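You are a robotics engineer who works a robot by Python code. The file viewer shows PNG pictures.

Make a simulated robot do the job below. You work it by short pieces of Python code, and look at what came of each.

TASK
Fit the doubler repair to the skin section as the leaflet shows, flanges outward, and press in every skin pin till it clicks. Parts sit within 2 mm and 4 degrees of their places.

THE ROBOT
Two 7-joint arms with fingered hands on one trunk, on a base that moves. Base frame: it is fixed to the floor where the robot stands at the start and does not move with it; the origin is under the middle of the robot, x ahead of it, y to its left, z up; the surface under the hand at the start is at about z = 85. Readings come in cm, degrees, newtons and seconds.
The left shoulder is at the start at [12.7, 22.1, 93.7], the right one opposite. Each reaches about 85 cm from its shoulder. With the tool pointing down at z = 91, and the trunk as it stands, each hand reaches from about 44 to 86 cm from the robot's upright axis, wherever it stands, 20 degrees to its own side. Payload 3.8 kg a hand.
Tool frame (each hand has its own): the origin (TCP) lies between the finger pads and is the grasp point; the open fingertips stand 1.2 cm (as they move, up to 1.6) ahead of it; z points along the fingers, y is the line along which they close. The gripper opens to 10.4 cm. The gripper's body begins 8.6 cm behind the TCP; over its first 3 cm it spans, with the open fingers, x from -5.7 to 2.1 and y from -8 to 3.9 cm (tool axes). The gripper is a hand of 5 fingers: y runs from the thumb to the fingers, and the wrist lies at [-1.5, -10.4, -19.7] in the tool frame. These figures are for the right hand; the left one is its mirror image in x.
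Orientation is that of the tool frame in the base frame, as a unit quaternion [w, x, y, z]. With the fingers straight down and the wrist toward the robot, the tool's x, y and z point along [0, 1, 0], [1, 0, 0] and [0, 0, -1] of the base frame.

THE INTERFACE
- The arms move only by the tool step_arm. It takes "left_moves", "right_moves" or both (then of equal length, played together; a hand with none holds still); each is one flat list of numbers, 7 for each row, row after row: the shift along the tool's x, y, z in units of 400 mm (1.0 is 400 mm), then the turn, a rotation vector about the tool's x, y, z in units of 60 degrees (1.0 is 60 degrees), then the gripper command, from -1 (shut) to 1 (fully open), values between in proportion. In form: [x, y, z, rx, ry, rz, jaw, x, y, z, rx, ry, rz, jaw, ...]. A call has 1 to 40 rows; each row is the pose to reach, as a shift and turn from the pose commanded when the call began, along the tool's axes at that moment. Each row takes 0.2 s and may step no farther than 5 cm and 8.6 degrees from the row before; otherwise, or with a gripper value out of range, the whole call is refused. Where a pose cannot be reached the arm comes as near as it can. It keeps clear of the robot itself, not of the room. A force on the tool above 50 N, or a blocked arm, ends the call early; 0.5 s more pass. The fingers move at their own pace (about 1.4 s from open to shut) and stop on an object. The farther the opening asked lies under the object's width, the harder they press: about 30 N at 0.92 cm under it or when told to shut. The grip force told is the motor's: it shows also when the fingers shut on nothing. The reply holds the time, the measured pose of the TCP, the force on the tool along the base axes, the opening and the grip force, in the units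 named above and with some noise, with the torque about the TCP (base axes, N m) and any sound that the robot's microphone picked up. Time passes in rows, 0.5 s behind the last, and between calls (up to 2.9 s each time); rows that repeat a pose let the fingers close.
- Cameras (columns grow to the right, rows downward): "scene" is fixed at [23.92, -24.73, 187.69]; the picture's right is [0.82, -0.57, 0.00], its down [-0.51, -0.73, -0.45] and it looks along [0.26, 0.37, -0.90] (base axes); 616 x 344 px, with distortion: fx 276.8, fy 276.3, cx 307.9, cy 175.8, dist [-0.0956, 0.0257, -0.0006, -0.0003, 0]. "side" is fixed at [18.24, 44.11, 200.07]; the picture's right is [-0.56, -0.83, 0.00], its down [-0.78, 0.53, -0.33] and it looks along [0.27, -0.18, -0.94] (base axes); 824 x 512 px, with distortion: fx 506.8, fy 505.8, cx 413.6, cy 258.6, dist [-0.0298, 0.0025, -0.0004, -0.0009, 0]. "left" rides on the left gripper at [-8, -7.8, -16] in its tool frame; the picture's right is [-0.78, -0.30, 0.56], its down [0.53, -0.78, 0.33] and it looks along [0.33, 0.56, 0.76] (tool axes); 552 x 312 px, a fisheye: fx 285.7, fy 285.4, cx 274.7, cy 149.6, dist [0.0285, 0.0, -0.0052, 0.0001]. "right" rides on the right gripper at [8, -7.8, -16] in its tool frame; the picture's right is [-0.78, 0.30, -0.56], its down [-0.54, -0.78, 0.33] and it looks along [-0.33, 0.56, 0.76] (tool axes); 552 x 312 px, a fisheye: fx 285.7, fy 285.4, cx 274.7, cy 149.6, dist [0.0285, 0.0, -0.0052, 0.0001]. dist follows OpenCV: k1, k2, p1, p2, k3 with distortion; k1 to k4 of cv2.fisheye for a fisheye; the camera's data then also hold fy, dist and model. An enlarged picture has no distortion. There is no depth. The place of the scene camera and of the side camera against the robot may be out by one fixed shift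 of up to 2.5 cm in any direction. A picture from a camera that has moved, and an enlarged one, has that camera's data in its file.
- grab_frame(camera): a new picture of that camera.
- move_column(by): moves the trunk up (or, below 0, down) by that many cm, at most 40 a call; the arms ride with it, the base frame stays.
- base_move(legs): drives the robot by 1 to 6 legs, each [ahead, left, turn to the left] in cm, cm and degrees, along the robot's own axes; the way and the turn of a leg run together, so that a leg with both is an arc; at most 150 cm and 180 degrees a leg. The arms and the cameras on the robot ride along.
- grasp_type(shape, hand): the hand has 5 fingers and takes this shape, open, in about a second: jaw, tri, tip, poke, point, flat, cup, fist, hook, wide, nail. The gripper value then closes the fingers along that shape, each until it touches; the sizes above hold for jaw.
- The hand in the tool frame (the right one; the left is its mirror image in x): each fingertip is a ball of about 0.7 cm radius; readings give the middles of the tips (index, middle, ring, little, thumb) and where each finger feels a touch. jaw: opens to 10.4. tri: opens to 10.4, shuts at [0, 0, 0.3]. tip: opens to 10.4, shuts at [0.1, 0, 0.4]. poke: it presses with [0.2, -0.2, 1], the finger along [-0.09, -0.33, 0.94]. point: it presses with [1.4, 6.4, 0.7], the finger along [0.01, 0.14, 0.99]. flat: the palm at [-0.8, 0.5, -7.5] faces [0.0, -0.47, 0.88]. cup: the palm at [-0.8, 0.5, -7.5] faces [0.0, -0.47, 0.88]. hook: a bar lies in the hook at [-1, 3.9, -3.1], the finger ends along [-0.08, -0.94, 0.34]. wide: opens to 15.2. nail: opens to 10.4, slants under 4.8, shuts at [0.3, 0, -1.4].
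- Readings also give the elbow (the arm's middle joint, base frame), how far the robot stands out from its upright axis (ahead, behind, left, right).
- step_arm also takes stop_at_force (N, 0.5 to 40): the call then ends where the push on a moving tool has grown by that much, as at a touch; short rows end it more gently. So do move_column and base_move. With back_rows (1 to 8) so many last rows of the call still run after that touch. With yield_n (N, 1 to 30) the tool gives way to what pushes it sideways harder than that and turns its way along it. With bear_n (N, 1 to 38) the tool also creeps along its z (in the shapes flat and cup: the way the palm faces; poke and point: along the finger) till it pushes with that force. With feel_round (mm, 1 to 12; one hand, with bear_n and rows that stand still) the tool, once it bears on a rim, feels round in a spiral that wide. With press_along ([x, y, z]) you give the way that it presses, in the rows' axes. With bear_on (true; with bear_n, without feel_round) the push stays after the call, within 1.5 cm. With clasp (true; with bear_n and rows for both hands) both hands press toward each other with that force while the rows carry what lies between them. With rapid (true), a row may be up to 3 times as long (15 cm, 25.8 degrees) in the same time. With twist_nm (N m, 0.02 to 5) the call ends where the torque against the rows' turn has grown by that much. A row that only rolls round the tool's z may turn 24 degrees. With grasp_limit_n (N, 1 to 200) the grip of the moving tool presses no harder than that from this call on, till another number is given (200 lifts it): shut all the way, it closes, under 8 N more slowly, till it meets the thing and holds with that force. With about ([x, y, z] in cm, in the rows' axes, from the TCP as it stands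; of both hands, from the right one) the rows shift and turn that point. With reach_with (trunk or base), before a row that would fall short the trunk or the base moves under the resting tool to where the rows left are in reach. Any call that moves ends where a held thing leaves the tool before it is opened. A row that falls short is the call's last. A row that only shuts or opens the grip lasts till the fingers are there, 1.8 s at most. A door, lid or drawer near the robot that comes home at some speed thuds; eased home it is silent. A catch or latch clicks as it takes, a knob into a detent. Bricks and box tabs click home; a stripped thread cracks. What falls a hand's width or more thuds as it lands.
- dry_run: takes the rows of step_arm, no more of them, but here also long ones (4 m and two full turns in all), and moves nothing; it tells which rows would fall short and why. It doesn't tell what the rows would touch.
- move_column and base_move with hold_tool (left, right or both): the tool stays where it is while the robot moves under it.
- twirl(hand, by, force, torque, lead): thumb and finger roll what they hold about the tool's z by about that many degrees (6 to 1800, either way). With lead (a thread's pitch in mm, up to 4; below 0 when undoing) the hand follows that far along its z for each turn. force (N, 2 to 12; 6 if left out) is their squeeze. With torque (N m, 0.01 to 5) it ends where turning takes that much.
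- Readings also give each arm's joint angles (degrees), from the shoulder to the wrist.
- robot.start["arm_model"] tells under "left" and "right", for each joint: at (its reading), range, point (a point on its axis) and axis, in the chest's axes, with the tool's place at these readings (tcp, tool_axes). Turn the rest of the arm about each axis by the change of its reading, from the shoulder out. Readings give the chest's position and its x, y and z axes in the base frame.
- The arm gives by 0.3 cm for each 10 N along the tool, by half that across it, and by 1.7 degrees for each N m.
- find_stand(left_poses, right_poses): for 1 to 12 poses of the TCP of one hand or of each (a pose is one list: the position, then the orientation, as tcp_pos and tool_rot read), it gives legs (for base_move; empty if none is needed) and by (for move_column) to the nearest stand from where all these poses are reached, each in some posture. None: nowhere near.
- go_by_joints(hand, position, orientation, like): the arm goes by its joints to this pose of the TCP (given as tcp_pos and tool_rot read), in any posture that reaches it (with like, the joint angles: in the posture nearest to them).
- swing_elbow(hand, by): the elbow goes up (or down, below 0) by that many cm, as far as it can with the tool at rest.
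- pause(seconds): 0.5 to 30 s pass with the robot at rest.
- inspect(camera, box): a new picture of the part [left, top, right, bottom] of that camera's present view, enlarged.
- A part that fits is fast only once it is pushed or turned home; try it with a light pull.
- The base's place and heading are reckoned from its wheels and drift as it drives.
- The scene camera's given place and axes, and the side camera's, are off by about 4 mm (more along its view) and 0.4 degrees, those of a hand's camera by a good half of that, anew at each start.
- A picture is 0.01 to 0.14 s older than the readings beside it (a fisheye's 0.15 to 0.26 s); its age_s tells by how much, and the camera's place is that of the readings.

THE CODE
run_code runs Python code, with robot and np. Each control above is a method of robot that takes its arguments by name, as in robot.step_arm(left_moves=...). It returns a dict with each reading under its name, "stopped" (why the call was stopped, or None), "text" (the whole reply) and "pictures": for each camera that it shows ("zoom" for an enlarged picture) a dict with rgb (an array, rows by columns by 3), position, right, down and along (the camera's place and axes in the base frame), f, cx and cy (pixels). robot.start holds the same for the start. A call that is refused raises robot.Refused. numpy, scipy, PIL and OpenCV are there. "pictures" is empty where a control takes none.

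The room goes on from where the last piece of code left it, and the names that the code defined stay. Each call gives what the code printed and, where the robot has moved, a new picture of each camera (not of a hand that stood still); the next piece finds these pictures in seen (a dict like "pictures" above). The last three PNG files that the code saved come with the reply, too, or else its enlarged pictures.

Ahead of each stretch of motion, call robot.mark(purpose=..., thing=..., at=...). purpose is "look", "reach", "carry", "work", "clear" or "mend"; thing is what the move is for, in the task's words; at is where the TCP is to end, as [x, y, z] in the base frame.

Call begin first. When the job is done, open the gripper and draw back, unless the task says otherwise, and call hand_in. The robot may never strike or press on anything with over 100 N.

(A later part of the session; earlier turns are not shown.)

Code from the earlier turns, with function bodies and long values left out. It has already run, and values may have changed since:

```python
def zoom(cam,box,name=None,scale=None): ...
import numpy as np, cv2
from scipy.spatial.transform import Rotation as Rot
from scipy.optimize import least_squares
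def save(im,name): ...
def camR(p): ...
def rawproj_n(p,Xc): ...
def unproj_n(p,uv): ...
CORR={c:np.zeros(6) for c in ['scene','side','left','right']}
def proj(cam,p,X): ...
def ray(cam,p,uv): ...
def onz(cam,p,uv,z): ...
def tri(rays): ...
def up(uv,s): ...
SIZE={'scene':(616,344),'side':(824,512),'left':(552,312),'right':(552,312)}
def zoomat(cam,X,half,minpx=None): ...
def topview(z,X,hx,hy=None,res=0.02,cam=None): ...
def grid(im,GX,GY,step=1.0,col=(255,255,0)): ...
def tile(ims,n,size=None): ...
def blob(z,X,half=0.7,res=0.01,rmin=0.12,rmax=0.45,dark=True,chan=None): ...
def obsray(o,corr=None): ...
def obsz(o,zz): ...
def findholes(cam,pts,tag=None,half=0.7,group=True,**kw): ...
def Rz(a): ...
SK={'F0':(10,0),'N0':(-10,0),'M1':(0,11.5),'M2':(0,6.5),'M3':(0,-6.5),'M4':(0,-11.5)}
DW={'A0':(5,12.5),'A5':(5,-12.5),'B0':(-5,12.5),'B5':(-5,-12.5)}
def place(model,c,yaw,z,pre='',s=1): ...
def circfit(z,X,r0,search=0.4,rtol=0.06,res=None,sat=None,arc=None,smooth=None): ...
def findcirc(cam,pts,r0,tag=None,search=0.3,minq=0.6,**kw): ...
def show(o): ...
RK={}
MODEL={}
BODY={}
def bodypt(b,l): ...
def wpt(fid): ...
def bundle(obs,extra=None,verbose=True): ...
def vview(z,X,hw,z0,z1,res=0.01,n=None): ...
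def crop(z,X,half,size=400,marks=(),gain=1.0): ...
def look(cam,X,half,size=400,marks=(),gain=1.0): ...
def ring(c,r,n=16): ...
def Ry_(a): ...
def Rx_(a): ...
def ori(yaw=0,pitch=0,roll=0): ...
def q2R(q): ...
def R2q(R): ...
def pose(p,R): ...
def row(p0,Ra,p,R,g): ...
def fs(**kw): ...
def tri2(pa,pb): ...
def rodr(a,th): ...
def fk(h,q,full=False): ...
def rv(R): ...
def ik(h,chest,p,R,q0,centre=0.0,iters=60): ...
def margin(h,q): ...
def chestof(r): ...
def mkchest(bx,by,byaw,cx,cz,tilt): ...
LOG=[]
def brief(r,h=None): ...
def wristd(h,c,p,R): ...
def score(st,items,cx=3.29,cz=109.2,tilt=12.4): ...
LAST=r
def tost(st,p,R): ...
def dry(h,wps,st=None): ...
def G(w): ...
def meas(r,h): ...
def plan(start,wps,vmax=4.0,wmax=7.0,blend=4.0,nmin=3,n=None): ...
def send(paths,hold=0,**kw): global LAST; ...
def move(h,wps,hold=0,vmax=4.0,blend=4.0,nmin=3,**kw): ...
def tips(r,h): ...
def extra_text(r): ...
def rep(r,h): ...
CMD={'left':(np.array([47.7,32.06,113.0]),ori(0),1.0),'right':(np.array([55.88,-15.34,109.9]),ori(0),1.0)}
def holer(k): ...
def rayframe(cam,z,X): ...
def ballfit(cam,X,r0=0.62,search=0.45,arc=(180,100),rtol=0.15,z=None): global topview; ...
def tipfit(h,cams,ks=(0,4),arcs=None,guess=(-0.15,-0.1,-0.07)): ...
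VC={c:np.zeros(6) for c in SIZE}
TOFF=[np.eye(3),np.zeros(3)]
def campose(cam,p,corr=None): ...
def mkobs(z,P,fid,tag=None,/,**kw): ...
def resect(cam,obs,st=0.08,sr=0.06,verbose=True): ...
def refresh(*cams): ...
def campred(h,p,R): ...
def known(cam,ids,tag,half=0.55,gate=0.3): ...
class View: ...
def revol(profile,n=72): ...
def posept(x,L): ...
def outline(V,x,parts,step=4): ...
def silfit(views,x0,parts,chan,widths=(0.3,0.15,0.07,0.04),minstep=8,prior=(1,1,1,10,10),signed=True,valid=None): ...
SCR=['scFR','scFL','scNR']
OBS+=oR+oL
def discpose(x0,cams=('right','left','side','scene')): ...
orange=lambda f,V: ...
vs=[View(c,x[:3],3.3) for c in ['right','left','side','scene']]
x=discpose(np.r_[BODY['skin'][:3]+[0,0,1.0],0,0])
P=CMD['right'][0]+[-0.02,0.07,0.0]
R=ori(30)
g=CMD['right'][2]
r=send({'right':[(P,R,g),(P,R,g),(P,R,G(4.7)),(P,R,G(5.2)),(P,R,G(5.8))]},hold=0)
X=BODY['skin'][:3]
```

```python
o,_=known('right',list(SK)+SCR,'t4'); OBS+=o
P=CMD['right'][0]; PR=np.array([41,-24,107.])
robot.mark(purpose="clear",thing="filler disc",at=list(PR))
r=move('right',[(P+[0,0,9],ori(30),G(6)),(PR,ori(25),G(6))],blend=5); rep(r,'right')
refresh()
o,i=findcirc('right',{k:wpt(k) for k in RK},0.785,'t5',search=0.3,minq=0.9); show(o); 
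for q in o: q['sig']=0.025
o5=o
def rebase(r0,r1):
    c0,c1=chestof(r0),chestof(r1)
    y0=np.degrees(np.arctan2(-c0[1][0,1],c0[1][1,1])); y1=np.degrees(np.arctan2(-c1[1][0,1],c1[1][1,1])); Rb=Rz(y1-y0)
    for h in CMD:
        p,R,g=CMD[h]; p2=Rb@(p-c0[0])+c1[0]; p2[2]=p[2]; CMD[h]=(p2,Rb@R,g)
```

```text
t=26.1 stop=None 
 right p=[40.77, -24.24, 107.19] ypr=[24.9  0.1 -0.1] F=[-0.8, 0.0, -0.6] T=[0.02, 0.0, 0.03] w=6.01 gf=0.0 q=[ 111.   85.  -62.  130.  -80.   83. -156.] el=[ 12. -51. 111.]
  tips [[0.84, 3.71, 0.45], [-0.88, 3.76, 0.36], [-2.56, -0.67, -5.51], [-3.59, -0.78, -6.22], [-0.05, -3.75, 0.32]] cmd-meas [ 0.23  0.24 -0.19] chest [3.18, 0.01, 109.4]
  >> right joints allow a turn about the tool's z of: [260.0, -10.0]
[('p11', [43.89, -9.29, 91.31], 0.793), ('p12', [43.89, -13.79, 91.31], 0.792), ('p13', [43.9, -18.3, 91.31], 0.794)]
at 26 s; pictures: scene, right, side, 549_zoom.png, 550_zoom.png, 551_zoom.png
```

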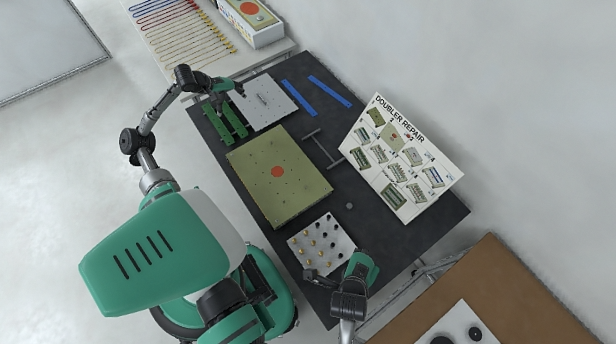

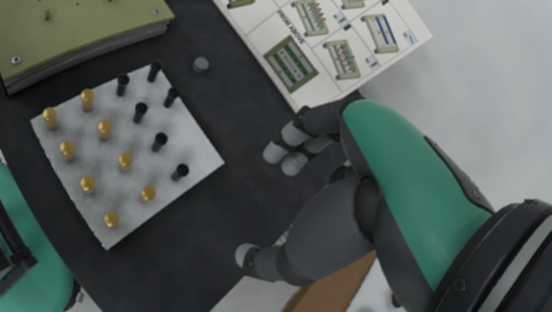

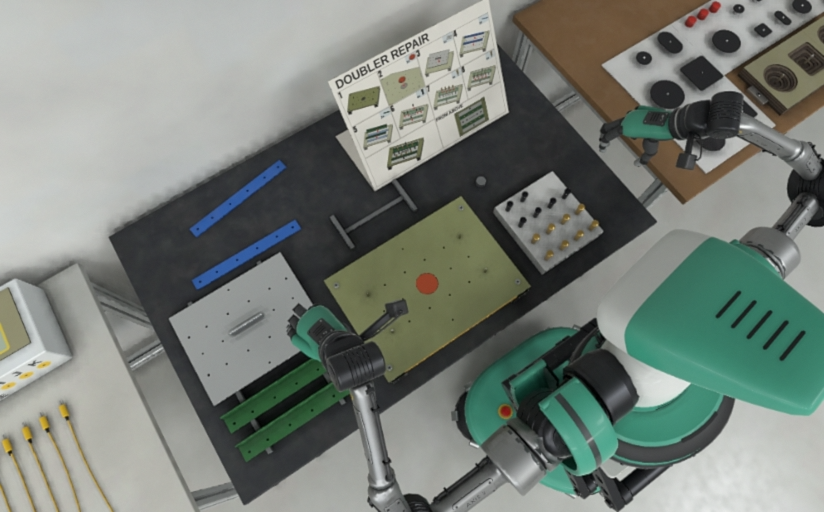

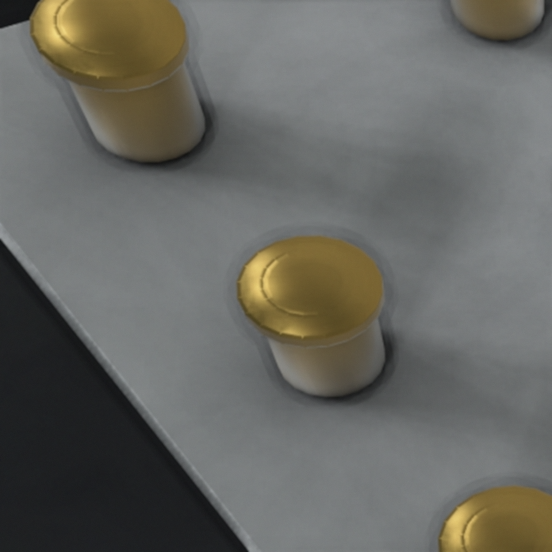

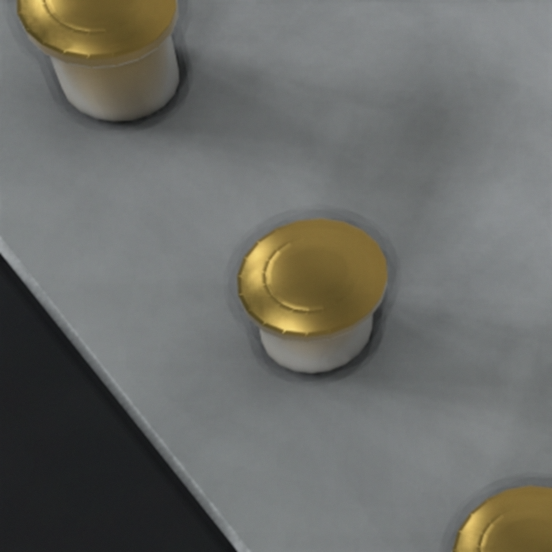

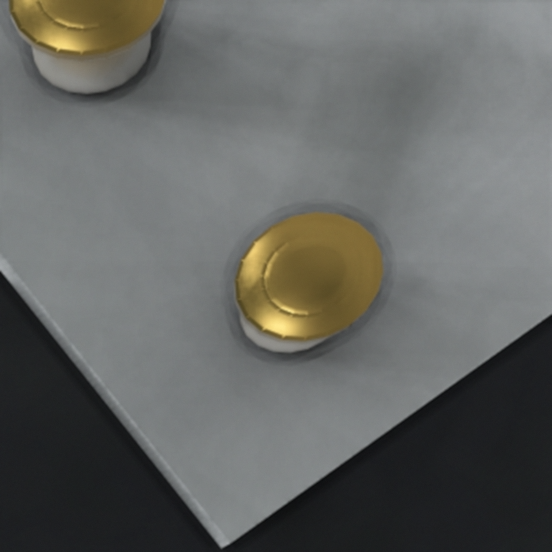

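```python
OBS+=o5; E=bundle(OBS,verbose=False)
for b in BODY: print(b,BODY[b])
r0=LAST
robot.mark(purpose="reach",thing="doubler",at=[58.8,61.0,88.3])
r=robot.base_move(legs=[[-6.3,38.0,-28.4]]); LAST=r; LOG.append(r); rebase(r0,r)
print(r['robot x, y, heading'],r['stopped']); rep(r,'left'); rep(r,'right')
```

```text
skin [43.857 22.477 89.956  0.091]
d [58.794 60.997 86.672  0.074]
s1 [74.927 53.398 85.37   0.076]
s2 [89.529 48.164 85.391  9.625]
g1 [41.592 60.97  86.708  0.083]
g2 [34.797 60.969 86.695  0.076]
rack [ 41.415 -11.287  91.313   0.093]
[3.16, 38.33, -28.3] None
t=29.3 stop=None 
 left p=[60.81, 59.14, 109.87] ypr=[-14.1   0.1  -0.1] F=[-0.1, 0.2, -0.7] T=[0.01, 0.02, -0.02] w=10.36 gf=0.0 q=[131.  97. -78. 115.  85. -96.  28.] el=[ 33.  81. 109.]
  tips [[-0.58, 5.76, 0.29], [1.05, 5.93, 0.4], [2.73, 5.97, -0.03], [4.26, 5.67, -1.93], [0.01, -5.88, 0.24]] cmd-meas [0.03 0.03 0.13] chest [6.02, 36.93, 109.34]
t=29.3 stop=None 
 right p=[27.76, -2.13, 107.11] ypr=[-3.2  0.  -0.2] F=[0.0, -1.4, 0.3] T=[0.01, -0.03, 0.02] w=6.01 gf=0.0 q=[ 111.   84.  -62.  130.  -80.   83. -156.] el=[-10. -12. 111.]
  tips [[0.84, 3.71, 0.45], [-0.88, 3.76, 0.36], [-2.56, -0.67, -5.51], [-3.59, -0.78, -6.22], [-0.05, -3.75, 0.32]] cmd-meas [ 0.26  0.04 -0.11] chest [6.02, 36.93, 109.34]
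at 29 s; pictures: scene, right, left, side
```

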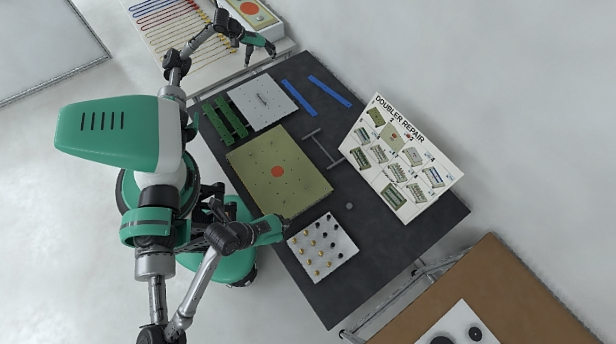

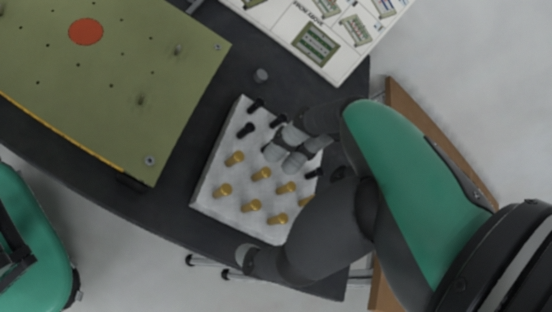

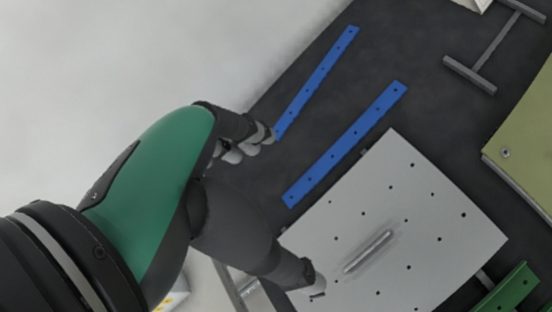

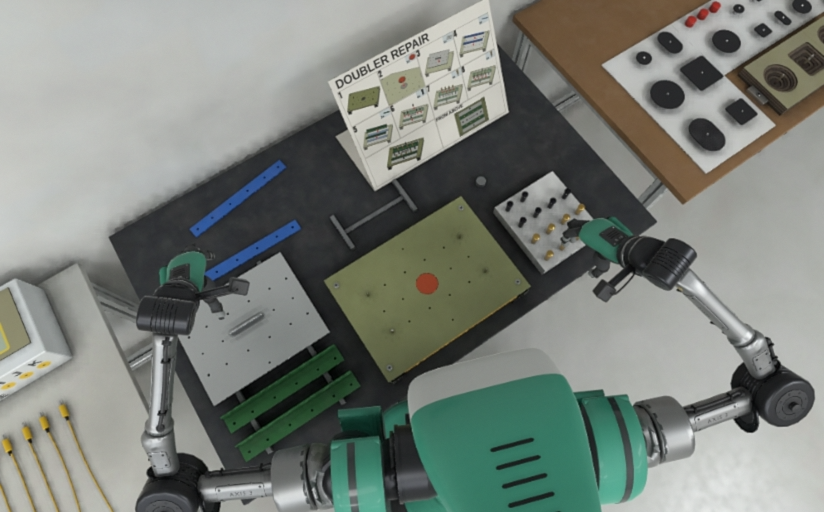

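```python
lib13=r'''
def fit_toff(obs,c0):
    """planar offset of the reported frame, about point c0"""
    P=np.array([wpt(o['id']) for o in obs]); V=np.array([o['v'] for o in obs]); cams=sorted({o['cam'] for o in obs})
    def mk(x): R=Rz(x[2]); return [R,np.r_[x[:2],0]+c0-R@c0]
    def fun(x):
        T=mk(x); out=[]
        for i,c in enumerate(cams):
            m=np.array([o['cam']==c for o in obs]); p=dict([o for o in obs if o['cam']==c][0]['p']); p['toff']=T; vc=x[3+6*i:9+6*i]
            t,R=campose(c,p,CORR[c]+vc); Xc=(P[m]-t)@R; e=Xc-V[m]*(Xc*V[m]).sum(1)[:,None]
            out+=[(e/0.02).ravel(),vc[:3]/0.07,vc[3:]/np.radians(0.05)]
        return np.concatenate(out)
    s=least_squares(fun,np.zeros(3+6*len(cams)),x_scale='jac'); s=least_squares(fun,s.x,x_scale='jac',loss='soft_l1')
    print('toff',s.x[:3],'views',s.x[3:].reshape(-1,6)[:,:3],'rms',np.sqrt(np.mean(s.fun**2)))
    TOFF[:]=mk(s.x)
def w2r(p,R=None):
    q=TOFF[0].T@(np.array(p,float)-TOFF[1]); return q if R is None else (q,TOFF[0].T@R)
def r2w(p,R=None):
    q=TOFF[0]@np.array(p,float)+TOFF[1]; return q if R is None else (q,TOFF[0]@R)
def wp(p,R,g): return w2r(p,R)+(g,)
'''
open('lib13.py','w').write(lib13); exec(lib13)
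refresh()
oR,i1=findholes('right',{k:wpt(k) for k in list(SK)},'x',half=1.4)
oL,i2=findholes('left',{k:wpt(k) for k in MODEL if k[:2] in('s1','s2','g1')},'x',half=1.2)
for q in oR+oL: print(q['cam'],q['id'],(q['P']-wpt(q['id'])).round(2),round(q['r'],2))
```

```text
right N0 [-0.21  0.25  0.  ] 0.23
right M2 [-0.26  0.24  0.  ] 0.23
right M3 [-0.23  0.28  0.  ] 0.23
right M4 [-0.22  0.3   0.  ] 0.23
right B1 [-0.24  0.23  0.  ] 0.26
right B2 [-0.24  0.24  0.  ] 0.26
right A3 [-0.27  0.27  0.  ] 0.26
right B3 [-0.22  0.26  0.  ] 0.26
right A4 [-0.25  0.3   0.  ] 0.26
right B4 [-0.21  0.28  0.  ] 0.26
left s1_0 [-0.34  0.26  0.  ] 0.3
left s1_1 [-0.32  0.27  0.  ] 0.27
left s1_2 [-0.31  0.28  0.  ] 0.27
left s1_3 [-0.29  0.29  0.  ] 0.27
left s1_4 [-0.28  0.3   0.  ] 0.27
left s1_5 [-0.27  0.3   0.  ] 0.3
left s2_0 [-0.35  0.29  0.  ] 0.3
left s2_1 [-0.33  0.31  0.  ] 0.28
left s2_2 [-0.32  0.32  0.  ] 0.27
left s2_3 [-0.3   0.33  0.  ] 0.27
left s2_4 [-0.27  0.33  0.  ] 0.28
left s2_5 [-0.26  0.34  0.  ] 0.3
left g1_4 [-0.21  0.25  0.  ] 0.28
left g1_5 [-0.21  0.26  0.  ] 0.31
at 29 s; pictures: 574_zoom.png, 575_zoom.png, 576_zoom.png
```

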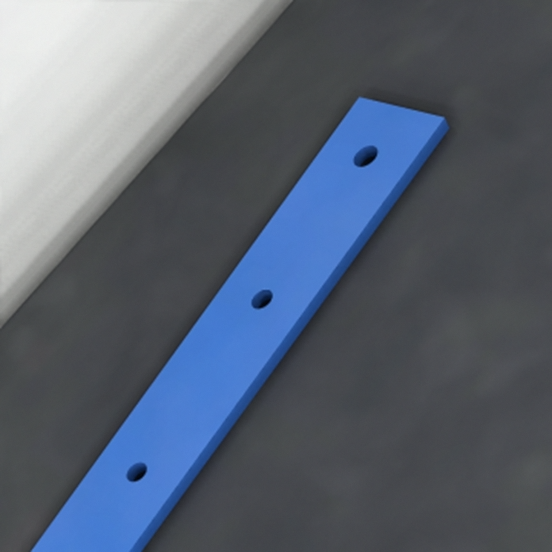

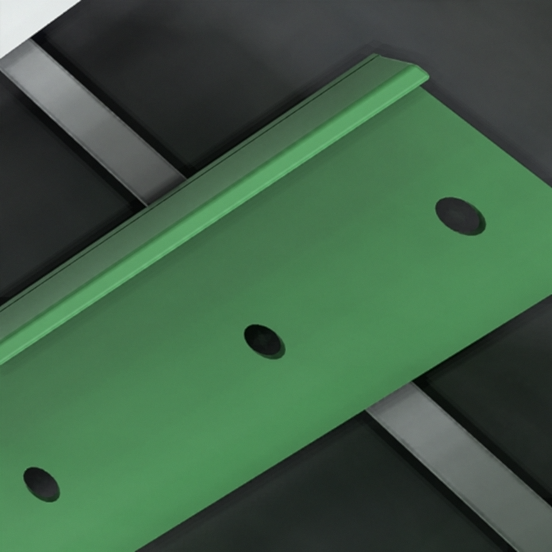

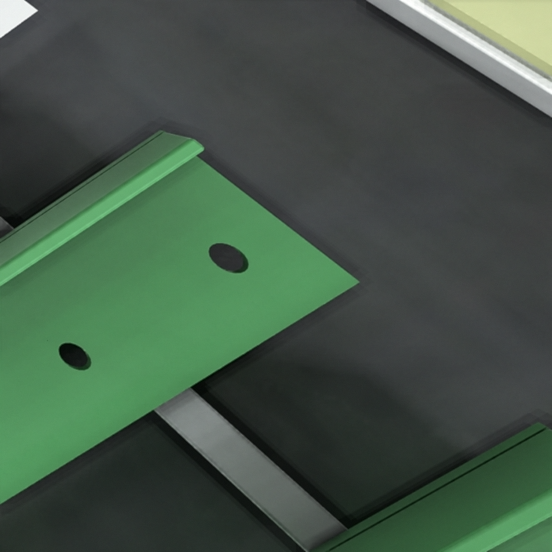

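```python
fit_toff(oR+oL,np.array([45,30,0.]))
D=BODY['d']; tgt=D[:3]+[0,0,1.5]; R=ori(D[3])
robot.mark(purpose="reach",thing="doubler",at=list(w2r(tgt)))
r=robot.grasp_type(shape='tri',hand='left'); LAST=r
r=move('left',[wp(tgt+[0,0,7],R,G(3.2)),wp(tgt,R,G(2.6))],hold=1,blend=3,vmax=3.5); rep(r,'left')
refresh()
save(tile([look(c,tgt,5,600) for c in ['left','scene','side']],3),'b.png')
```

```text
toff [ 0.202 -0.31  -0.1  ] views [[-0.073 -0.025 -0.053]
 [ 0.048 -0.006 -0.075]] rms 0.3248824034422335
t=32.7 stop=None 
 left p=[58.5, 61.27, 87.99] ypr=[ 0.2 -0.1  0.1] F=[0.8, 0.1, -0.2] T=[0.03, 0.01, -0.01] w=2.58 gf=0.1 q=[ 116.  120. -102.  135.   59.  -69.   48.] el=[ 22.  83. 105.]
  tips [[-0.91, 2.03, 0.36], [0.99, 1.99, 0.39], [2.5, -0.73, -5.48], [3.58, -0.8, -6.09], [0.07, -2.07, 0.23]] cmd-meas [0.04 0.06 0.18] chest [6.08, 36.91, 109.24]
  >> left joints allow a turn about the tool's z of: [210.0, -70.0]
at 33 s; pictures: scene, left, side, b.png
```

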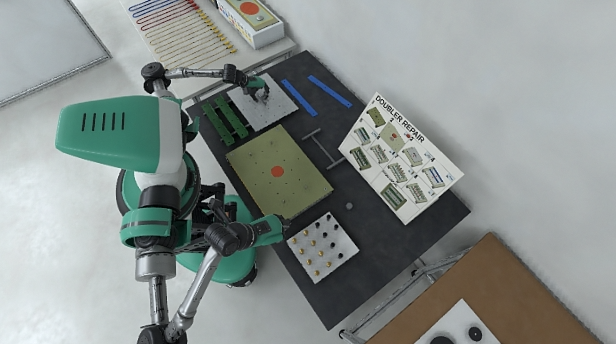

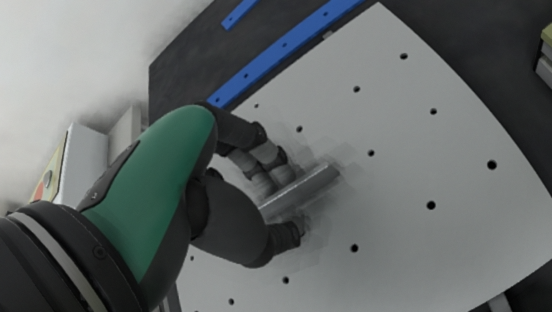

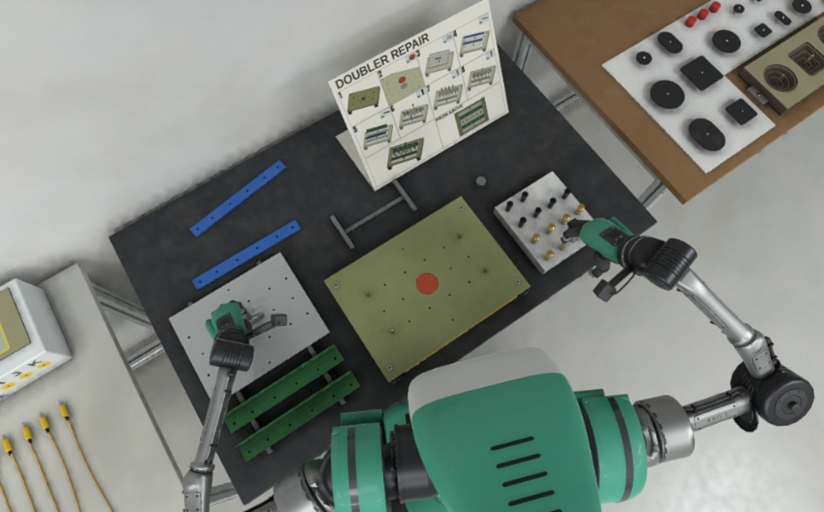

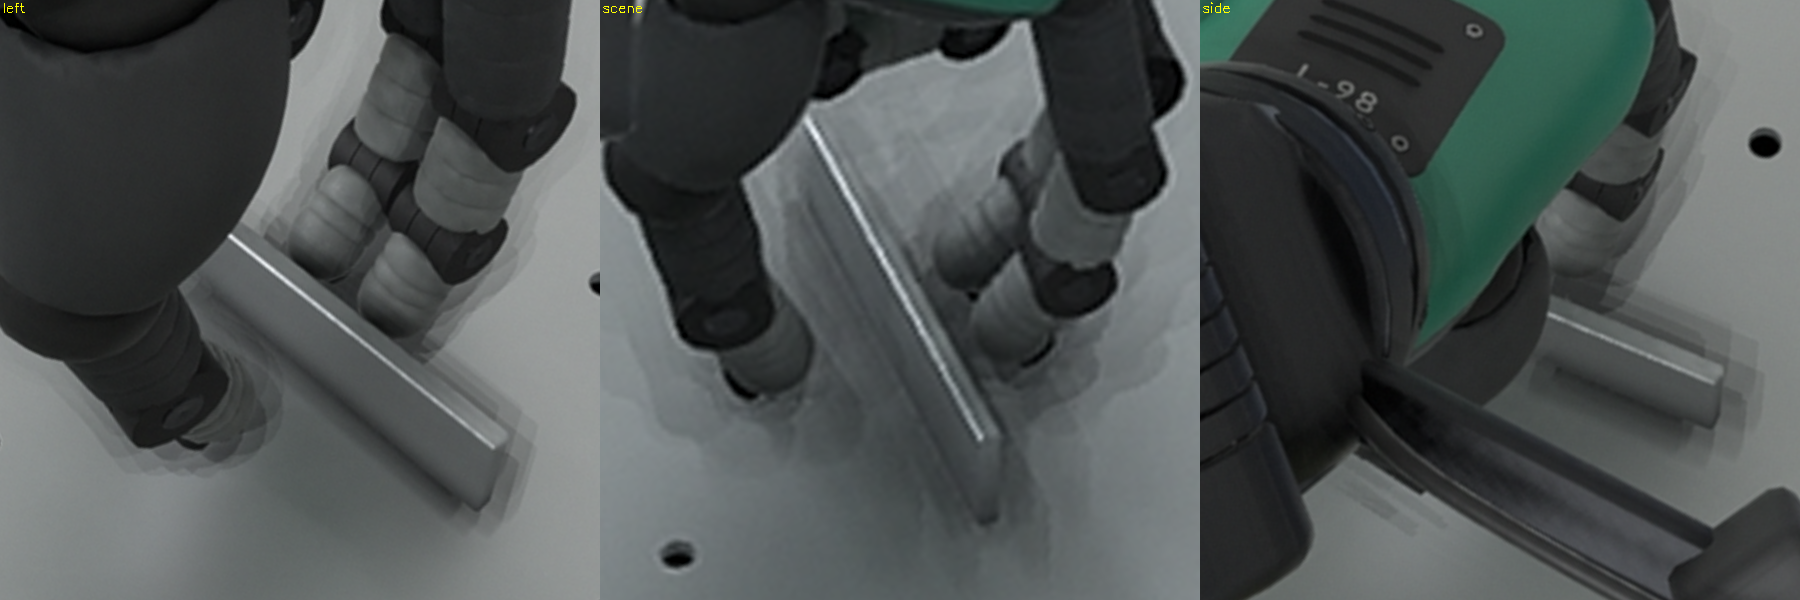

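```python
lib14=r'''
def model_of(b): return {k:np.r_[v[1],0][:3].astype(float) for k,v in MODEL.items() if v[0]==b}
def T6(x): return Rot.from_euler('ZYX',[x[3],x[4],x[5]],degrees=True).as_matrix(),np.array(x[:3])
def pt6(x,l): R,t=T6(x); return np.array(l,float)@R.T+t
def x6(R,t): return np.r_[t,Rot.from_matrix(R).as_euler('ZYX',degrees=True)]
def partobs(cam,b,x,search=0.3,tag='x',minq=0.7,ids=None):
    pts={k:pt6(x,l) for k,l in model_of(b).items() if ids is None or k in ids}
    if b=='d': o,i=findcirc(cam,pts,holer,tag,search=search,minq=minq,rtol=0.05)
    else:
        o,i=findholes(cam,pts,tag,half=0.36+search)
        o=[q for q in o if abs(q['r']-holer(q['id']))<0.04]
    return o,i
def fit6(b,obs,x0,prior=(1,1,1,5,5,5),verbose=True):
    L=np.array([model_of(b)[o['id']] for o in obs]); rays=[obsray(o) for o in obs]; T=np.array([r[0] for r in rays]); Dd=np.array([r[1] for r in rays])
    def err(x):
        w=pt6(x,L)-T; return w-Dd*(w*Dd).sum(1)[:,None]
    def fun(x,s):
        r=err(x)/s; n=np.linalg.norm(r,axis=1)[:,None]; r=r*np.sqrt(4*np.log1p(n*n/4)/(n*n+1e-12)); return np.r_[r.ravel(),(x-x0)/np.array(prior)]
    x=np.array(x0,float)
    for s in(0.2,0.05,0.012): sol=least_squares(fun,x,args=(s,)); x=sol.x
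    e=np.linalg.norm(err(x),axis=1); sd=np.sqrt(np.diag(np.linalg.inv(sol.jac.T@sol.jac)))
    if verbose:
        print('pose',b,x.round(3),'sd',sd.round(3))
        for c in SIZE:
            m=[i for i,o in enumerate(obs) if o['cam']==c]
            if m: print('   ',c,' '.join('%s:%.3f'%(obs[i]['id'].split('_')[-1],e[i]) for i in m))
    return x
'''
open('lib14.py','w').write(lib14); exec(lib14)
xd=np.r_[BODY['d'],0,0]
# hand camera against the resting doubler: gives the true hand place
o,i=partobs('left','d',xd,tag='t7'); o2,_=known('left',[k for k in MODEL if k[:2] in('s1','s2')],'t7'); show(o+o2); resect('left',o+o2)
P,R,g=CMD['left']
robot.mark(purpose="reach",thing="doubler",at=list(P))
r=send({'left':[(P,R,-1)]},hold=1,grasp_limit_n=30); rep(r,'left')
refresh()
ob=[]
for c in ['scene','side']: o,i=partobs(c,'d',xd); ob+=o
xd1=fit6('d',ob,xd)
```

```text
[('d_F0', [68.74, 60.74, 86.67], 0.243), ('d_M1', [58.7, 72.28, 86.67], 0.246), ('d_B1', [53.69, 68.86, 86.67], 0.287), ('d_B2', [53.69, 63.44, 86.67], 0.286), ('d_A3', [63.73, 58.03, 86.67], 0.285), ('d_A4', [63.74, 52.61, 86.67], 0.285), ('d_B4', [53.68, 52.6, 86.67], 0.263), ('d_A5', [63.74, 48.19, 86.67], 0.315)]
resect left 8 dt(world) [ 0.118  0.277 -0.068] dr [ 0.025 -0.005  0.034] res med 0.003 max 0.018
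t=35.0 stop=None 
 left p=[58.55, 61.25, 87.98] ypr=[-0.   0.1  0.1] F=[-0.7, -0.6, -0.1] T=[-0.01, -0.05, -0.06] w=0.07 gf=29.9 q=[ 116.  120. -102.  135.   59.  -69.   48.] el=[ 22.  83. 105.]
  tips [[-0.78, 0.74, 0.38], [0.91, 0.74, 0.32], [2.53, -0.64, -6.24], [3.61, -0.77, -6.95], [0.01, -0.47, 0.23]] cmd-meas [-0.01  0.08  0.19] chest [6.08, 36.91, 109.24]
  >> left_mean force: [0.43, -0.06, 0.1] | left_touch: [[-0.74, 0.28, 0.41], [0.9, 0.26, 0.3], -, -, [0.02, -0.11, 0.27]] | right_mean force: [-0.03, 0.04, 0.17] | left joints allow a turn about the tool's z of: [210.0, -70.0]
pose d [58.717 60.966 86.735 -0.01   0.054 -0.087] sd [0.006 0.006 0.016 0.03  0.09  0.076]
    scene F0:0.002 M3:0.017 M4:0.015 B3:0.023
    side F0:0.006 M1:0.005 M3:0.002 M4:0.013 A3:0.002 A4:0.003 A0:0.003 A5:0.011 B0:0.011 B5:0.011
at 35 s; pictures: scene, left, side, 614_zoom.png, 615_zoom.png, 616_zoom.png
```

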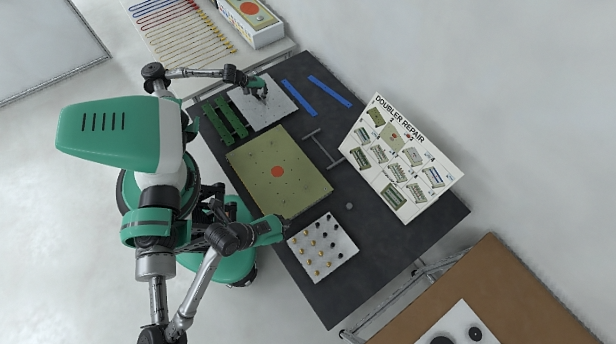

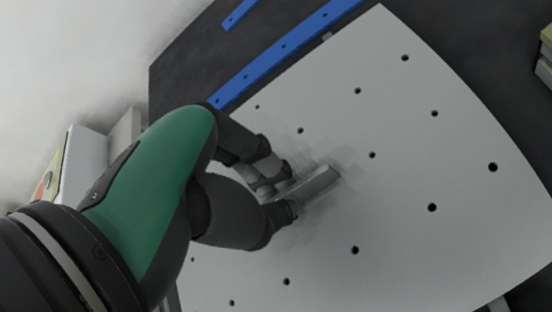

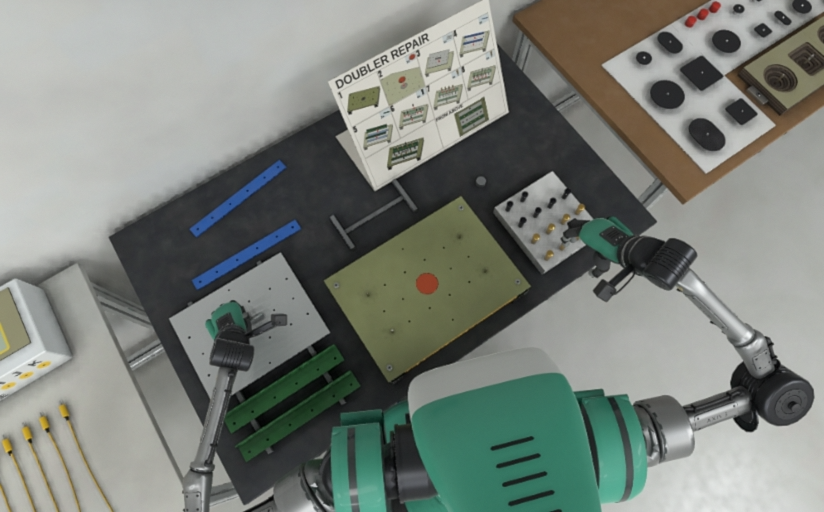

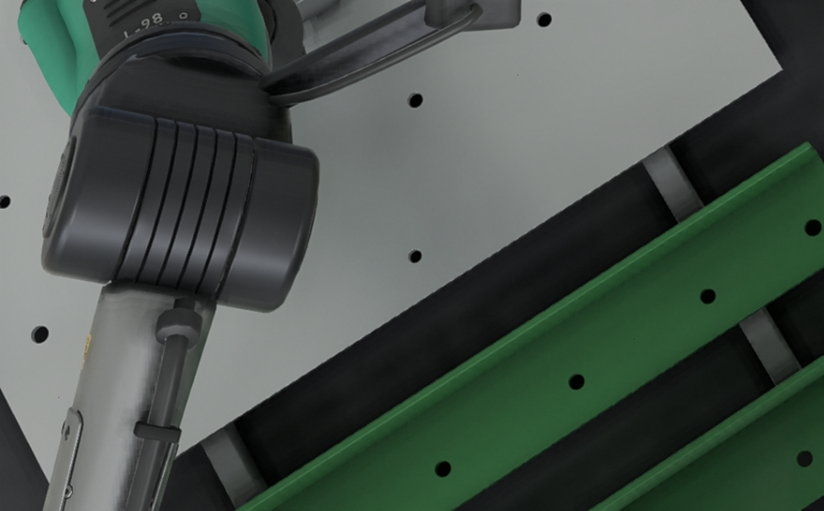

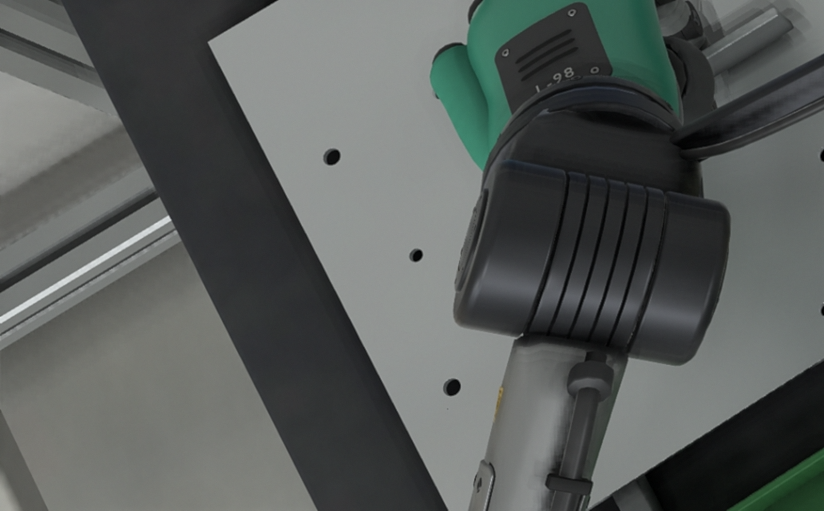

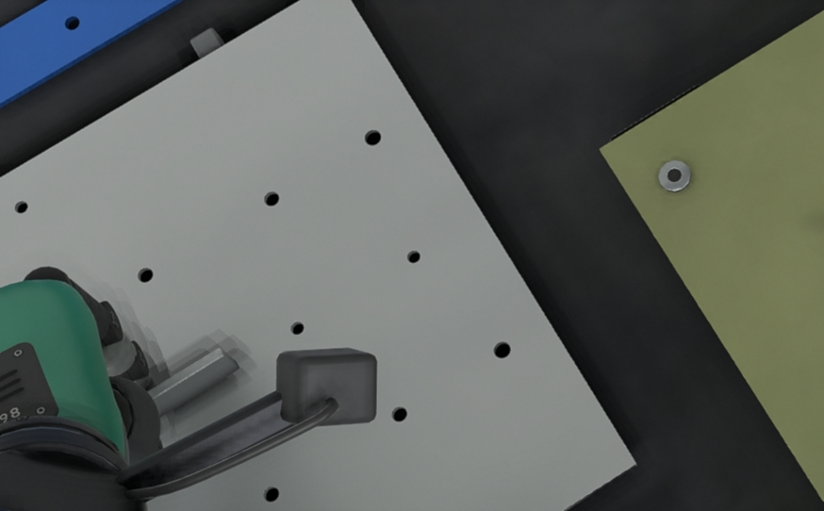

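```python
_holer=holer
def holer(k): return _holer(k)+(0.028 if k.startswith('d_') else 0)
P,R,g=CMD['left']; Pw=r2w(P); K=BODY['skin']
hov=np.r_[K[:2]+[0.08,-0.1],Pw[2]+(93.2-86.67)]; Rw=ori(K[3]+0.08)
robot.mark(purpose="carry",thing="doubler",at=list(w2r(hov)))
r=move('left',[(P+[0,0,10],R,g),wp(hov+[0,0,3.5],Rw,g),wp(hov,Rw,g)],hold=2,blend=3.5,vmax=3.0); rep(r,'left')
refresh()
xd=np.r_[K[:2],93.1,0,0,0]
ims=[]
for c in ['scene','side','left','right']:
    z=zoomat(c,xd[:3],[13,16,0.1]); im,GX,GY=topview(z,xd[:3],14,19,0.05); ims.append(grid(im,GX,GY,5))
save(tile(ims,2),'a.png')
```

```text
t=39.7 stop=None 
 left p=[43.65, 22.57, 94.66] ypr=[ 0.2 -0.1 -0.2] F=[0.3, 0.0, -5.4] T=[0.03, -0.01, 0.01] w=0.06 gf=29.8 q=[ 127.   30. -101.  126.   77.  -99.  121.] el=[ 47.  53. 120.]
  tips [[-0.78, 0.74, 0.38], [0.82, 0.72, 0.25], [2.49, -0.44, -6.59], [3.7, -0.51, -7.04], [0.01, -0.47, 0.23]] cmd-meas [0.1  0.11 0.04] chest [6.01, 36.91, 109.43]
  >> left_mean force: [0.18, -0.13, -5.7] | left_touch: [[-0.81, 0.3, 0.34], [0.69, 0.25, 0.31], -, -, [0.01, -0.05, 0.25]] | right_mean force: [0.29, -0.33, -0.04] | left joints allow a turn about the tool's z of: [270.0, -100.0]
at 40 s; pictures: scene, left, side, a.png
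```

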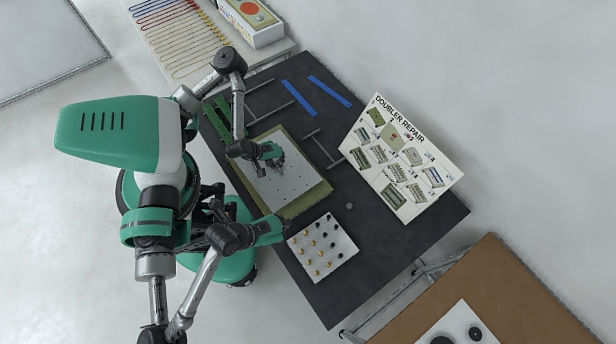

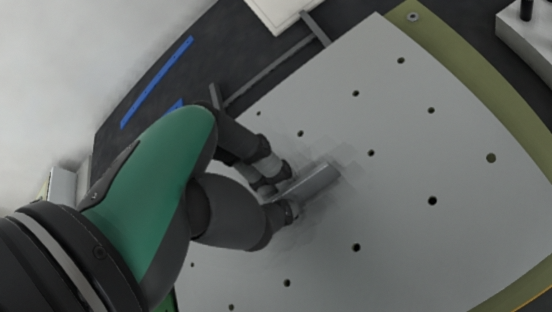

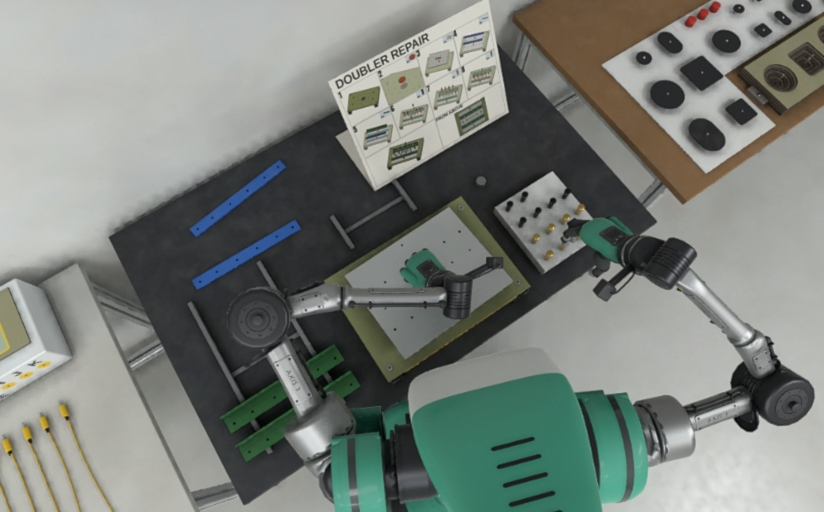

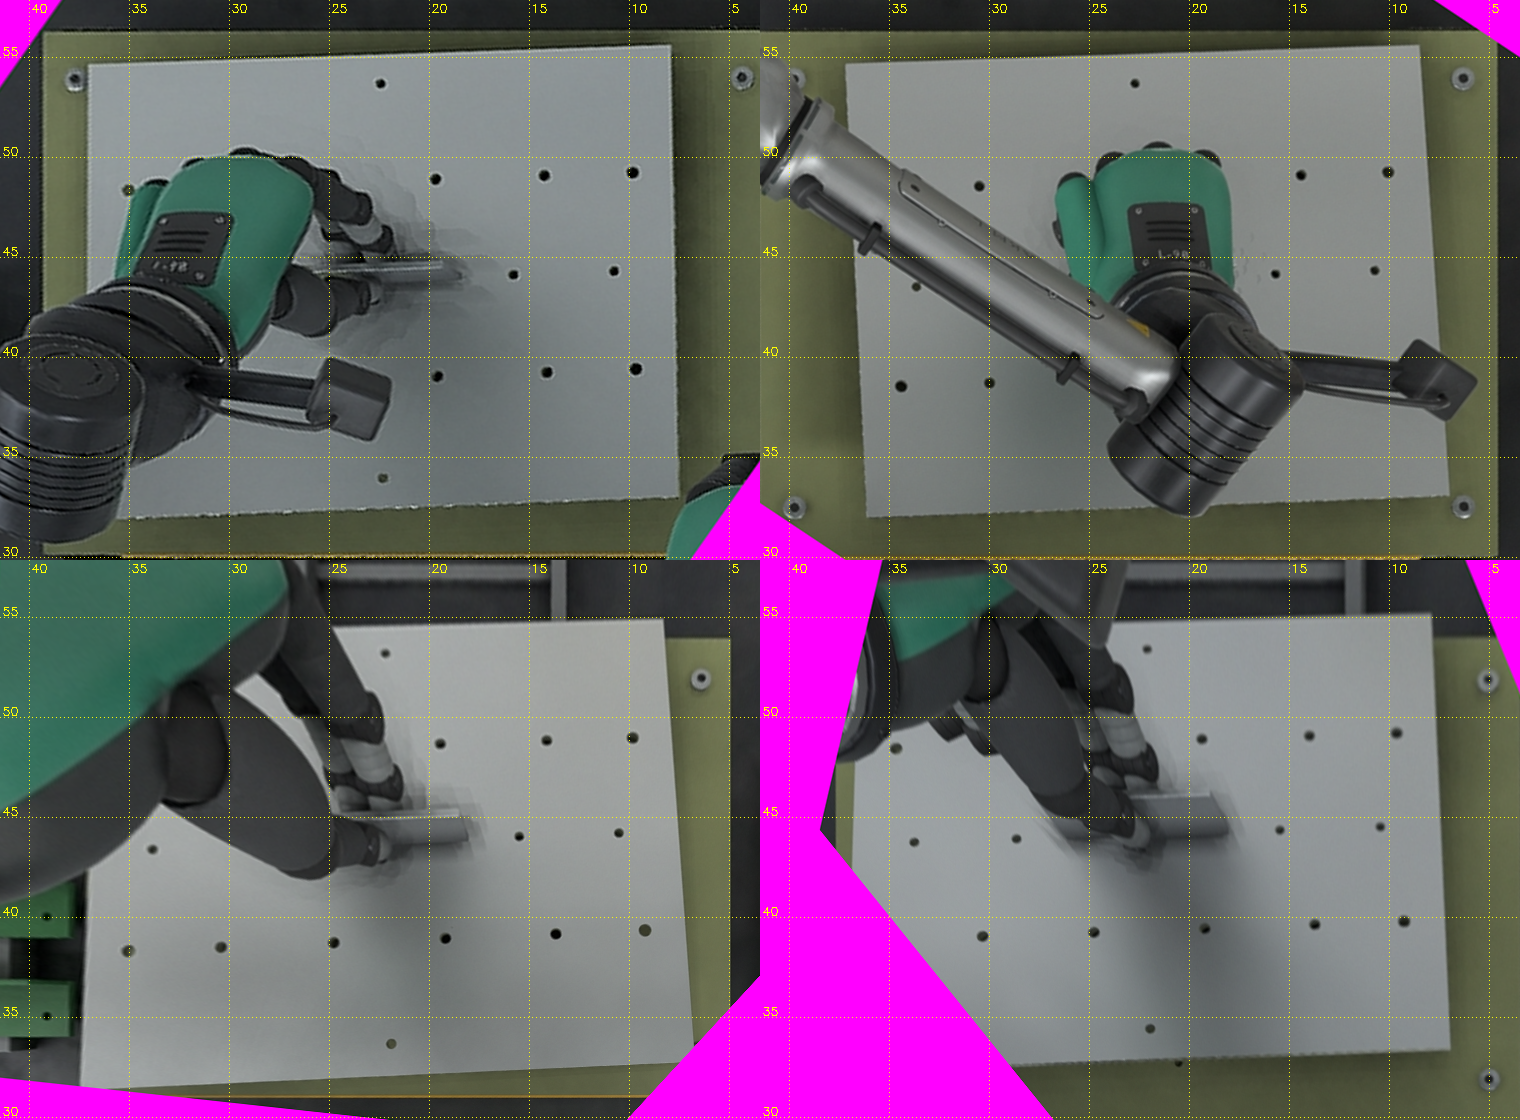

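```python
lib15=r'''
def fitj(b,obs,stat,x0,prior=(1,1,1,5,5,5),verbose=True,st=0.15,sr=0.15):
    """part pose and the hand cameras' view errors together"""
    mo=model_of(b); hc=[c for c in('left','right') if any(o['cam']==c for o in obs+stat)]; allo=obs+stat
    L=np.array([mo[o['id']] for o in obs]); PS=np.array([wpt(o['id']) for o in stat]).reshape(-1,3); V=np.array([o['v'] for o in allo]); SG=np.array([o.get('sig',0.012) for o in allo])
    grp={c:np.array([o['cam']==c for o in allo]) for c in SIZE if any(o['cam']==c for o in allo)}; pp={c:[o for o in allo if o['cam']==c][0]['p'] for c in grp}
    def err(x):
        P=np.r_[pt6(x[:6],L),PS]; E=np.zeros((len(allo),3))
        for c,m in grp.items():
            t,R=campose(c,pp[c],CORR[c]+(x[6+6*hc.index(c):][:6] if c in hc else 0)); Xc=(P[m]-t)@R; E[m]=Xc-V[m]*(Xc*V[m]).sum(1)[:,None]
        return E
    def fun(x,s):
        r=err(x)/np.maximum(s,SG)[:,None]; n=np.linalg.norm(r,axis=1)[:,None]; r=r*np.sqrt(4*np.log1p(n*n/4)/(n*n+1e-12))
        return np.r_[r.ravel(),(x[:6]-x0)/np.array(prior),(x[6:].reshape(-1,6)/np.r_[[st]*3,[np.radians(sr)]*3]).ravel()]
    x=np.r_[x0,np.zeros(6*len(hc))]
    for s in(0.2,0.05,0.0): sol=least_squares(fun,x,args=(s,),x_scale='jac'); x=sol.x
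    e=np.linalg.norm(err(x),axis=1); sd=np.sqrt(np.diag(np.linalg.inv(sol.jac.T@sol.jac)))
    for i,c in enumerate(hc): VC[c]=x[6+6*i:][:6].copy()
    if verbose:
        print('pose',b,x[:6].round(3),'sd',sd[:6].round(3))
        for c,m in grp.items():
            R=campose(c,pp[c])[1]
            print('   ',c,' '.join('%s:%.3f'%(allo[i]['id'],e[i]) for i in np.where(m)[0]),('| view',(R@VC[c][:3]).round(2),np.degrees(R@VC[c][3:]).round(2)) if c in hc else '')
    return x[:6]
def partpose(b,x0,statics,cams=('scene','side','left','right'),search=0.35,rounds=2,prior=(1,1,1,5,5,5)):
    x=np.array(x0,float); stat=[]
    for c in cams:
        if c in('left','right'):
            o,_=known(c,statics,'x',half=0.7,gate=0.45); stat+=o
    for it in range(rounds):
        ob=[];ims=[]
        for c in cams:
            o,i=partobs(c,b,x,search=search if it==0 else 0.15); ob+=o; ims+=i
        x=fitj(b,ob,stat,x,prior=prior,verbose=it==rounds-1)
    return x,ims
'''
open('lib15.py','w').write(lib15); exec(lib15)
SCR=['scFR','scFL','scNR']; STAT=SCR+[k for k in MODEL if k[:2] in('g1','g2','s1','s2')]
xd,ims=partpose('d',[43.95,22.3,93.2,2.0,4.0,0],STAT,search=0.4,rounds=3)
save(tile(ims,18,80),'a.png')
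def dowel_err(b,x,ids):
    for k,l in ids.items():
        p=pt6(x,model_of(b)[k]); d=bodypt(BODY['skin'],DW[l]); print('  ',k,'hole-dowel',(p-d).round(2))
dowel_err('d',xd,{'d_'+k:k for k in DW})
```

```text
pose d [43.834 22.21  93.371  2.436  3.982  1.251] sd [0.004 0.004 0.01  0.021 0.073 0.054]
    scene d_F0:0.004 d_N0:0.017 d_M3:0.007 d_M4:0.010 d_A3:0.007 d_B3:0.012 d_A4:0.007 d_A0:0.004 d_A5:0.021 
    side d_F0:0.007 d_M1:0.016 d_M3:0.006 d_M4:0.004 d_A1:0.005 d_B1:0.015 d_A4:0.005 d_A5:0.019 d_B0:0.023 
    left d_F0:0.005 d_M1:0.005 d_M3:0.003 d_M4:0.002 d_B1:0.006 d_B2:0.003 d_A3:0.004 d_B3:0.002 d_A4:0.005 d_B4:0.002 d_A5:0.005 d_B5:0.003 scFR:0.146 ('| view', array([0.12, 0.14, 0.13]), array([ 0.29,  0.08, -0.13]))
    right d_N0:0.036 d_B3:0.009 d_B4:0.034 d_B5:0.065 scFR:0.009 scNR:0.024 ('| view', array([-0.18,  0.29,  0.01]), array([ 0.04, -0.07,  0.01]))
   d_A0 hole-dowel [-0.53 -0.08  3.34]
   d_A5 hole-dowel [ 0.45 -0.05  2.8 ]
   d_B0 hole-dowel [-0.5  -0.48  4.04]
   d_B5 hole-dowel [ 0.49 -0.46  3.49]
at 40 s; pictures: a.png
```

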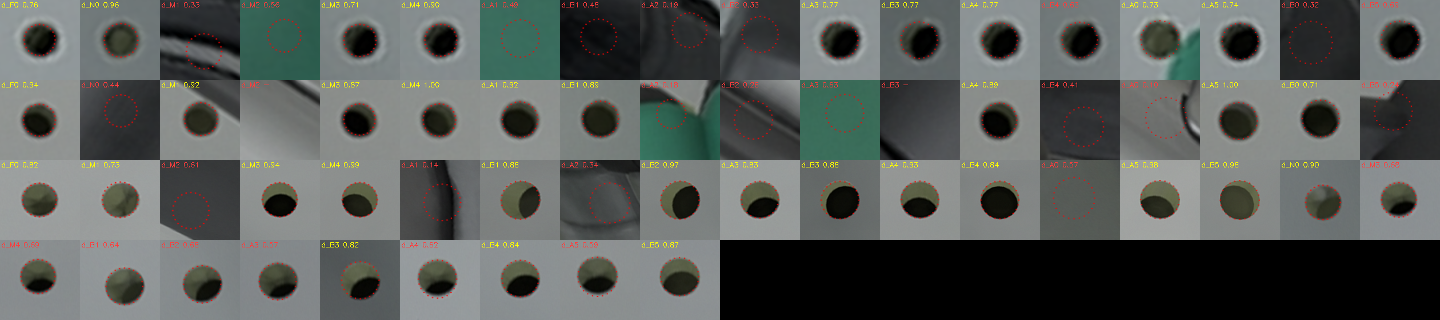

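```python
def corrected(h,xc,xdes):
    Rc,tc=T6(xc); Rd,td=T6(xdes); p,R=r2w(CMD[h][0],CMD[h][1]); dR=Rd@Rc.T
    return wp(dR@(p-tc)+td,dR@R,CMD[h][2])
K=BODY['skin']; des=np.r_[K[:2],K[2]+2.65,K[3],0,0]
w=corrected('left',xd,des)
robot.mark(purpose="carry",thing="doubler",at=list(w[0]))
r=move('left',[w],hold=1,nmin=3); rep(r,'left')
refresh()
xd,ims=partpose('d',des,SCR,cams=('scene','side','left'),search=0.3,rounds=2)
dowel_err('d',xd,{'d_'+k:k for k in DW}); save(tile(ims,18,80),'a.png')
```

```text
t=40.9 stop=None 
 left p=[43.69, 23.01, 93.94] ypr=[-1.8  4.1 -1.2] F=[0.2, -0.6, -5.3] T=[0.03, -0.01, 0.04] w=0.04 gf=30.2 q=[ 128.   30. -103.  130.   72.  -98.  124.] el=[ 47.  54. 120.]
  tips [[-0.93, 0.7, 0.37], [0.92, 0.54, 0.23], [2.49, -0.44, -6.59], [3.7, -0.51, -7.04], [-0.24, -0.6, 0.32]] cmd-meas [-0.01 -0.03 -0.  ] chest [5.9, 36.99, 109.73]
  >> left_touch: [[-0.87, 0.29, 0.28], [0.78, 0.02, 0.2], -, -, [-0.19, -0.24, 0.32]] | left joints allow a turn about the tool's z of: [270.0, -60.0]
Traceback (most recent call last):
  File "code47", line 10, in <module>
    xd,ims=partpose('d',des,SCR,cams=('scene','side','left'),search=0.3,rounds=2)
           ~~~~~~~~^^^^^^^^^^^^^^^^^^^^^^^^^^^^^^^^^^^^^^^^^^^^^^^^^^^^^^^^^^^^^^
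ValueError: matmul: Input operand 1 has a mismatch in its core dimension 0, with gufunc signature (n?,k),(k,m?)->(n?,m?) (size 3 is different from 0)
at 41 s; pictures: scene, left, side, 760_zoom.png, 761_zoom.png, 762_zoom.png
```

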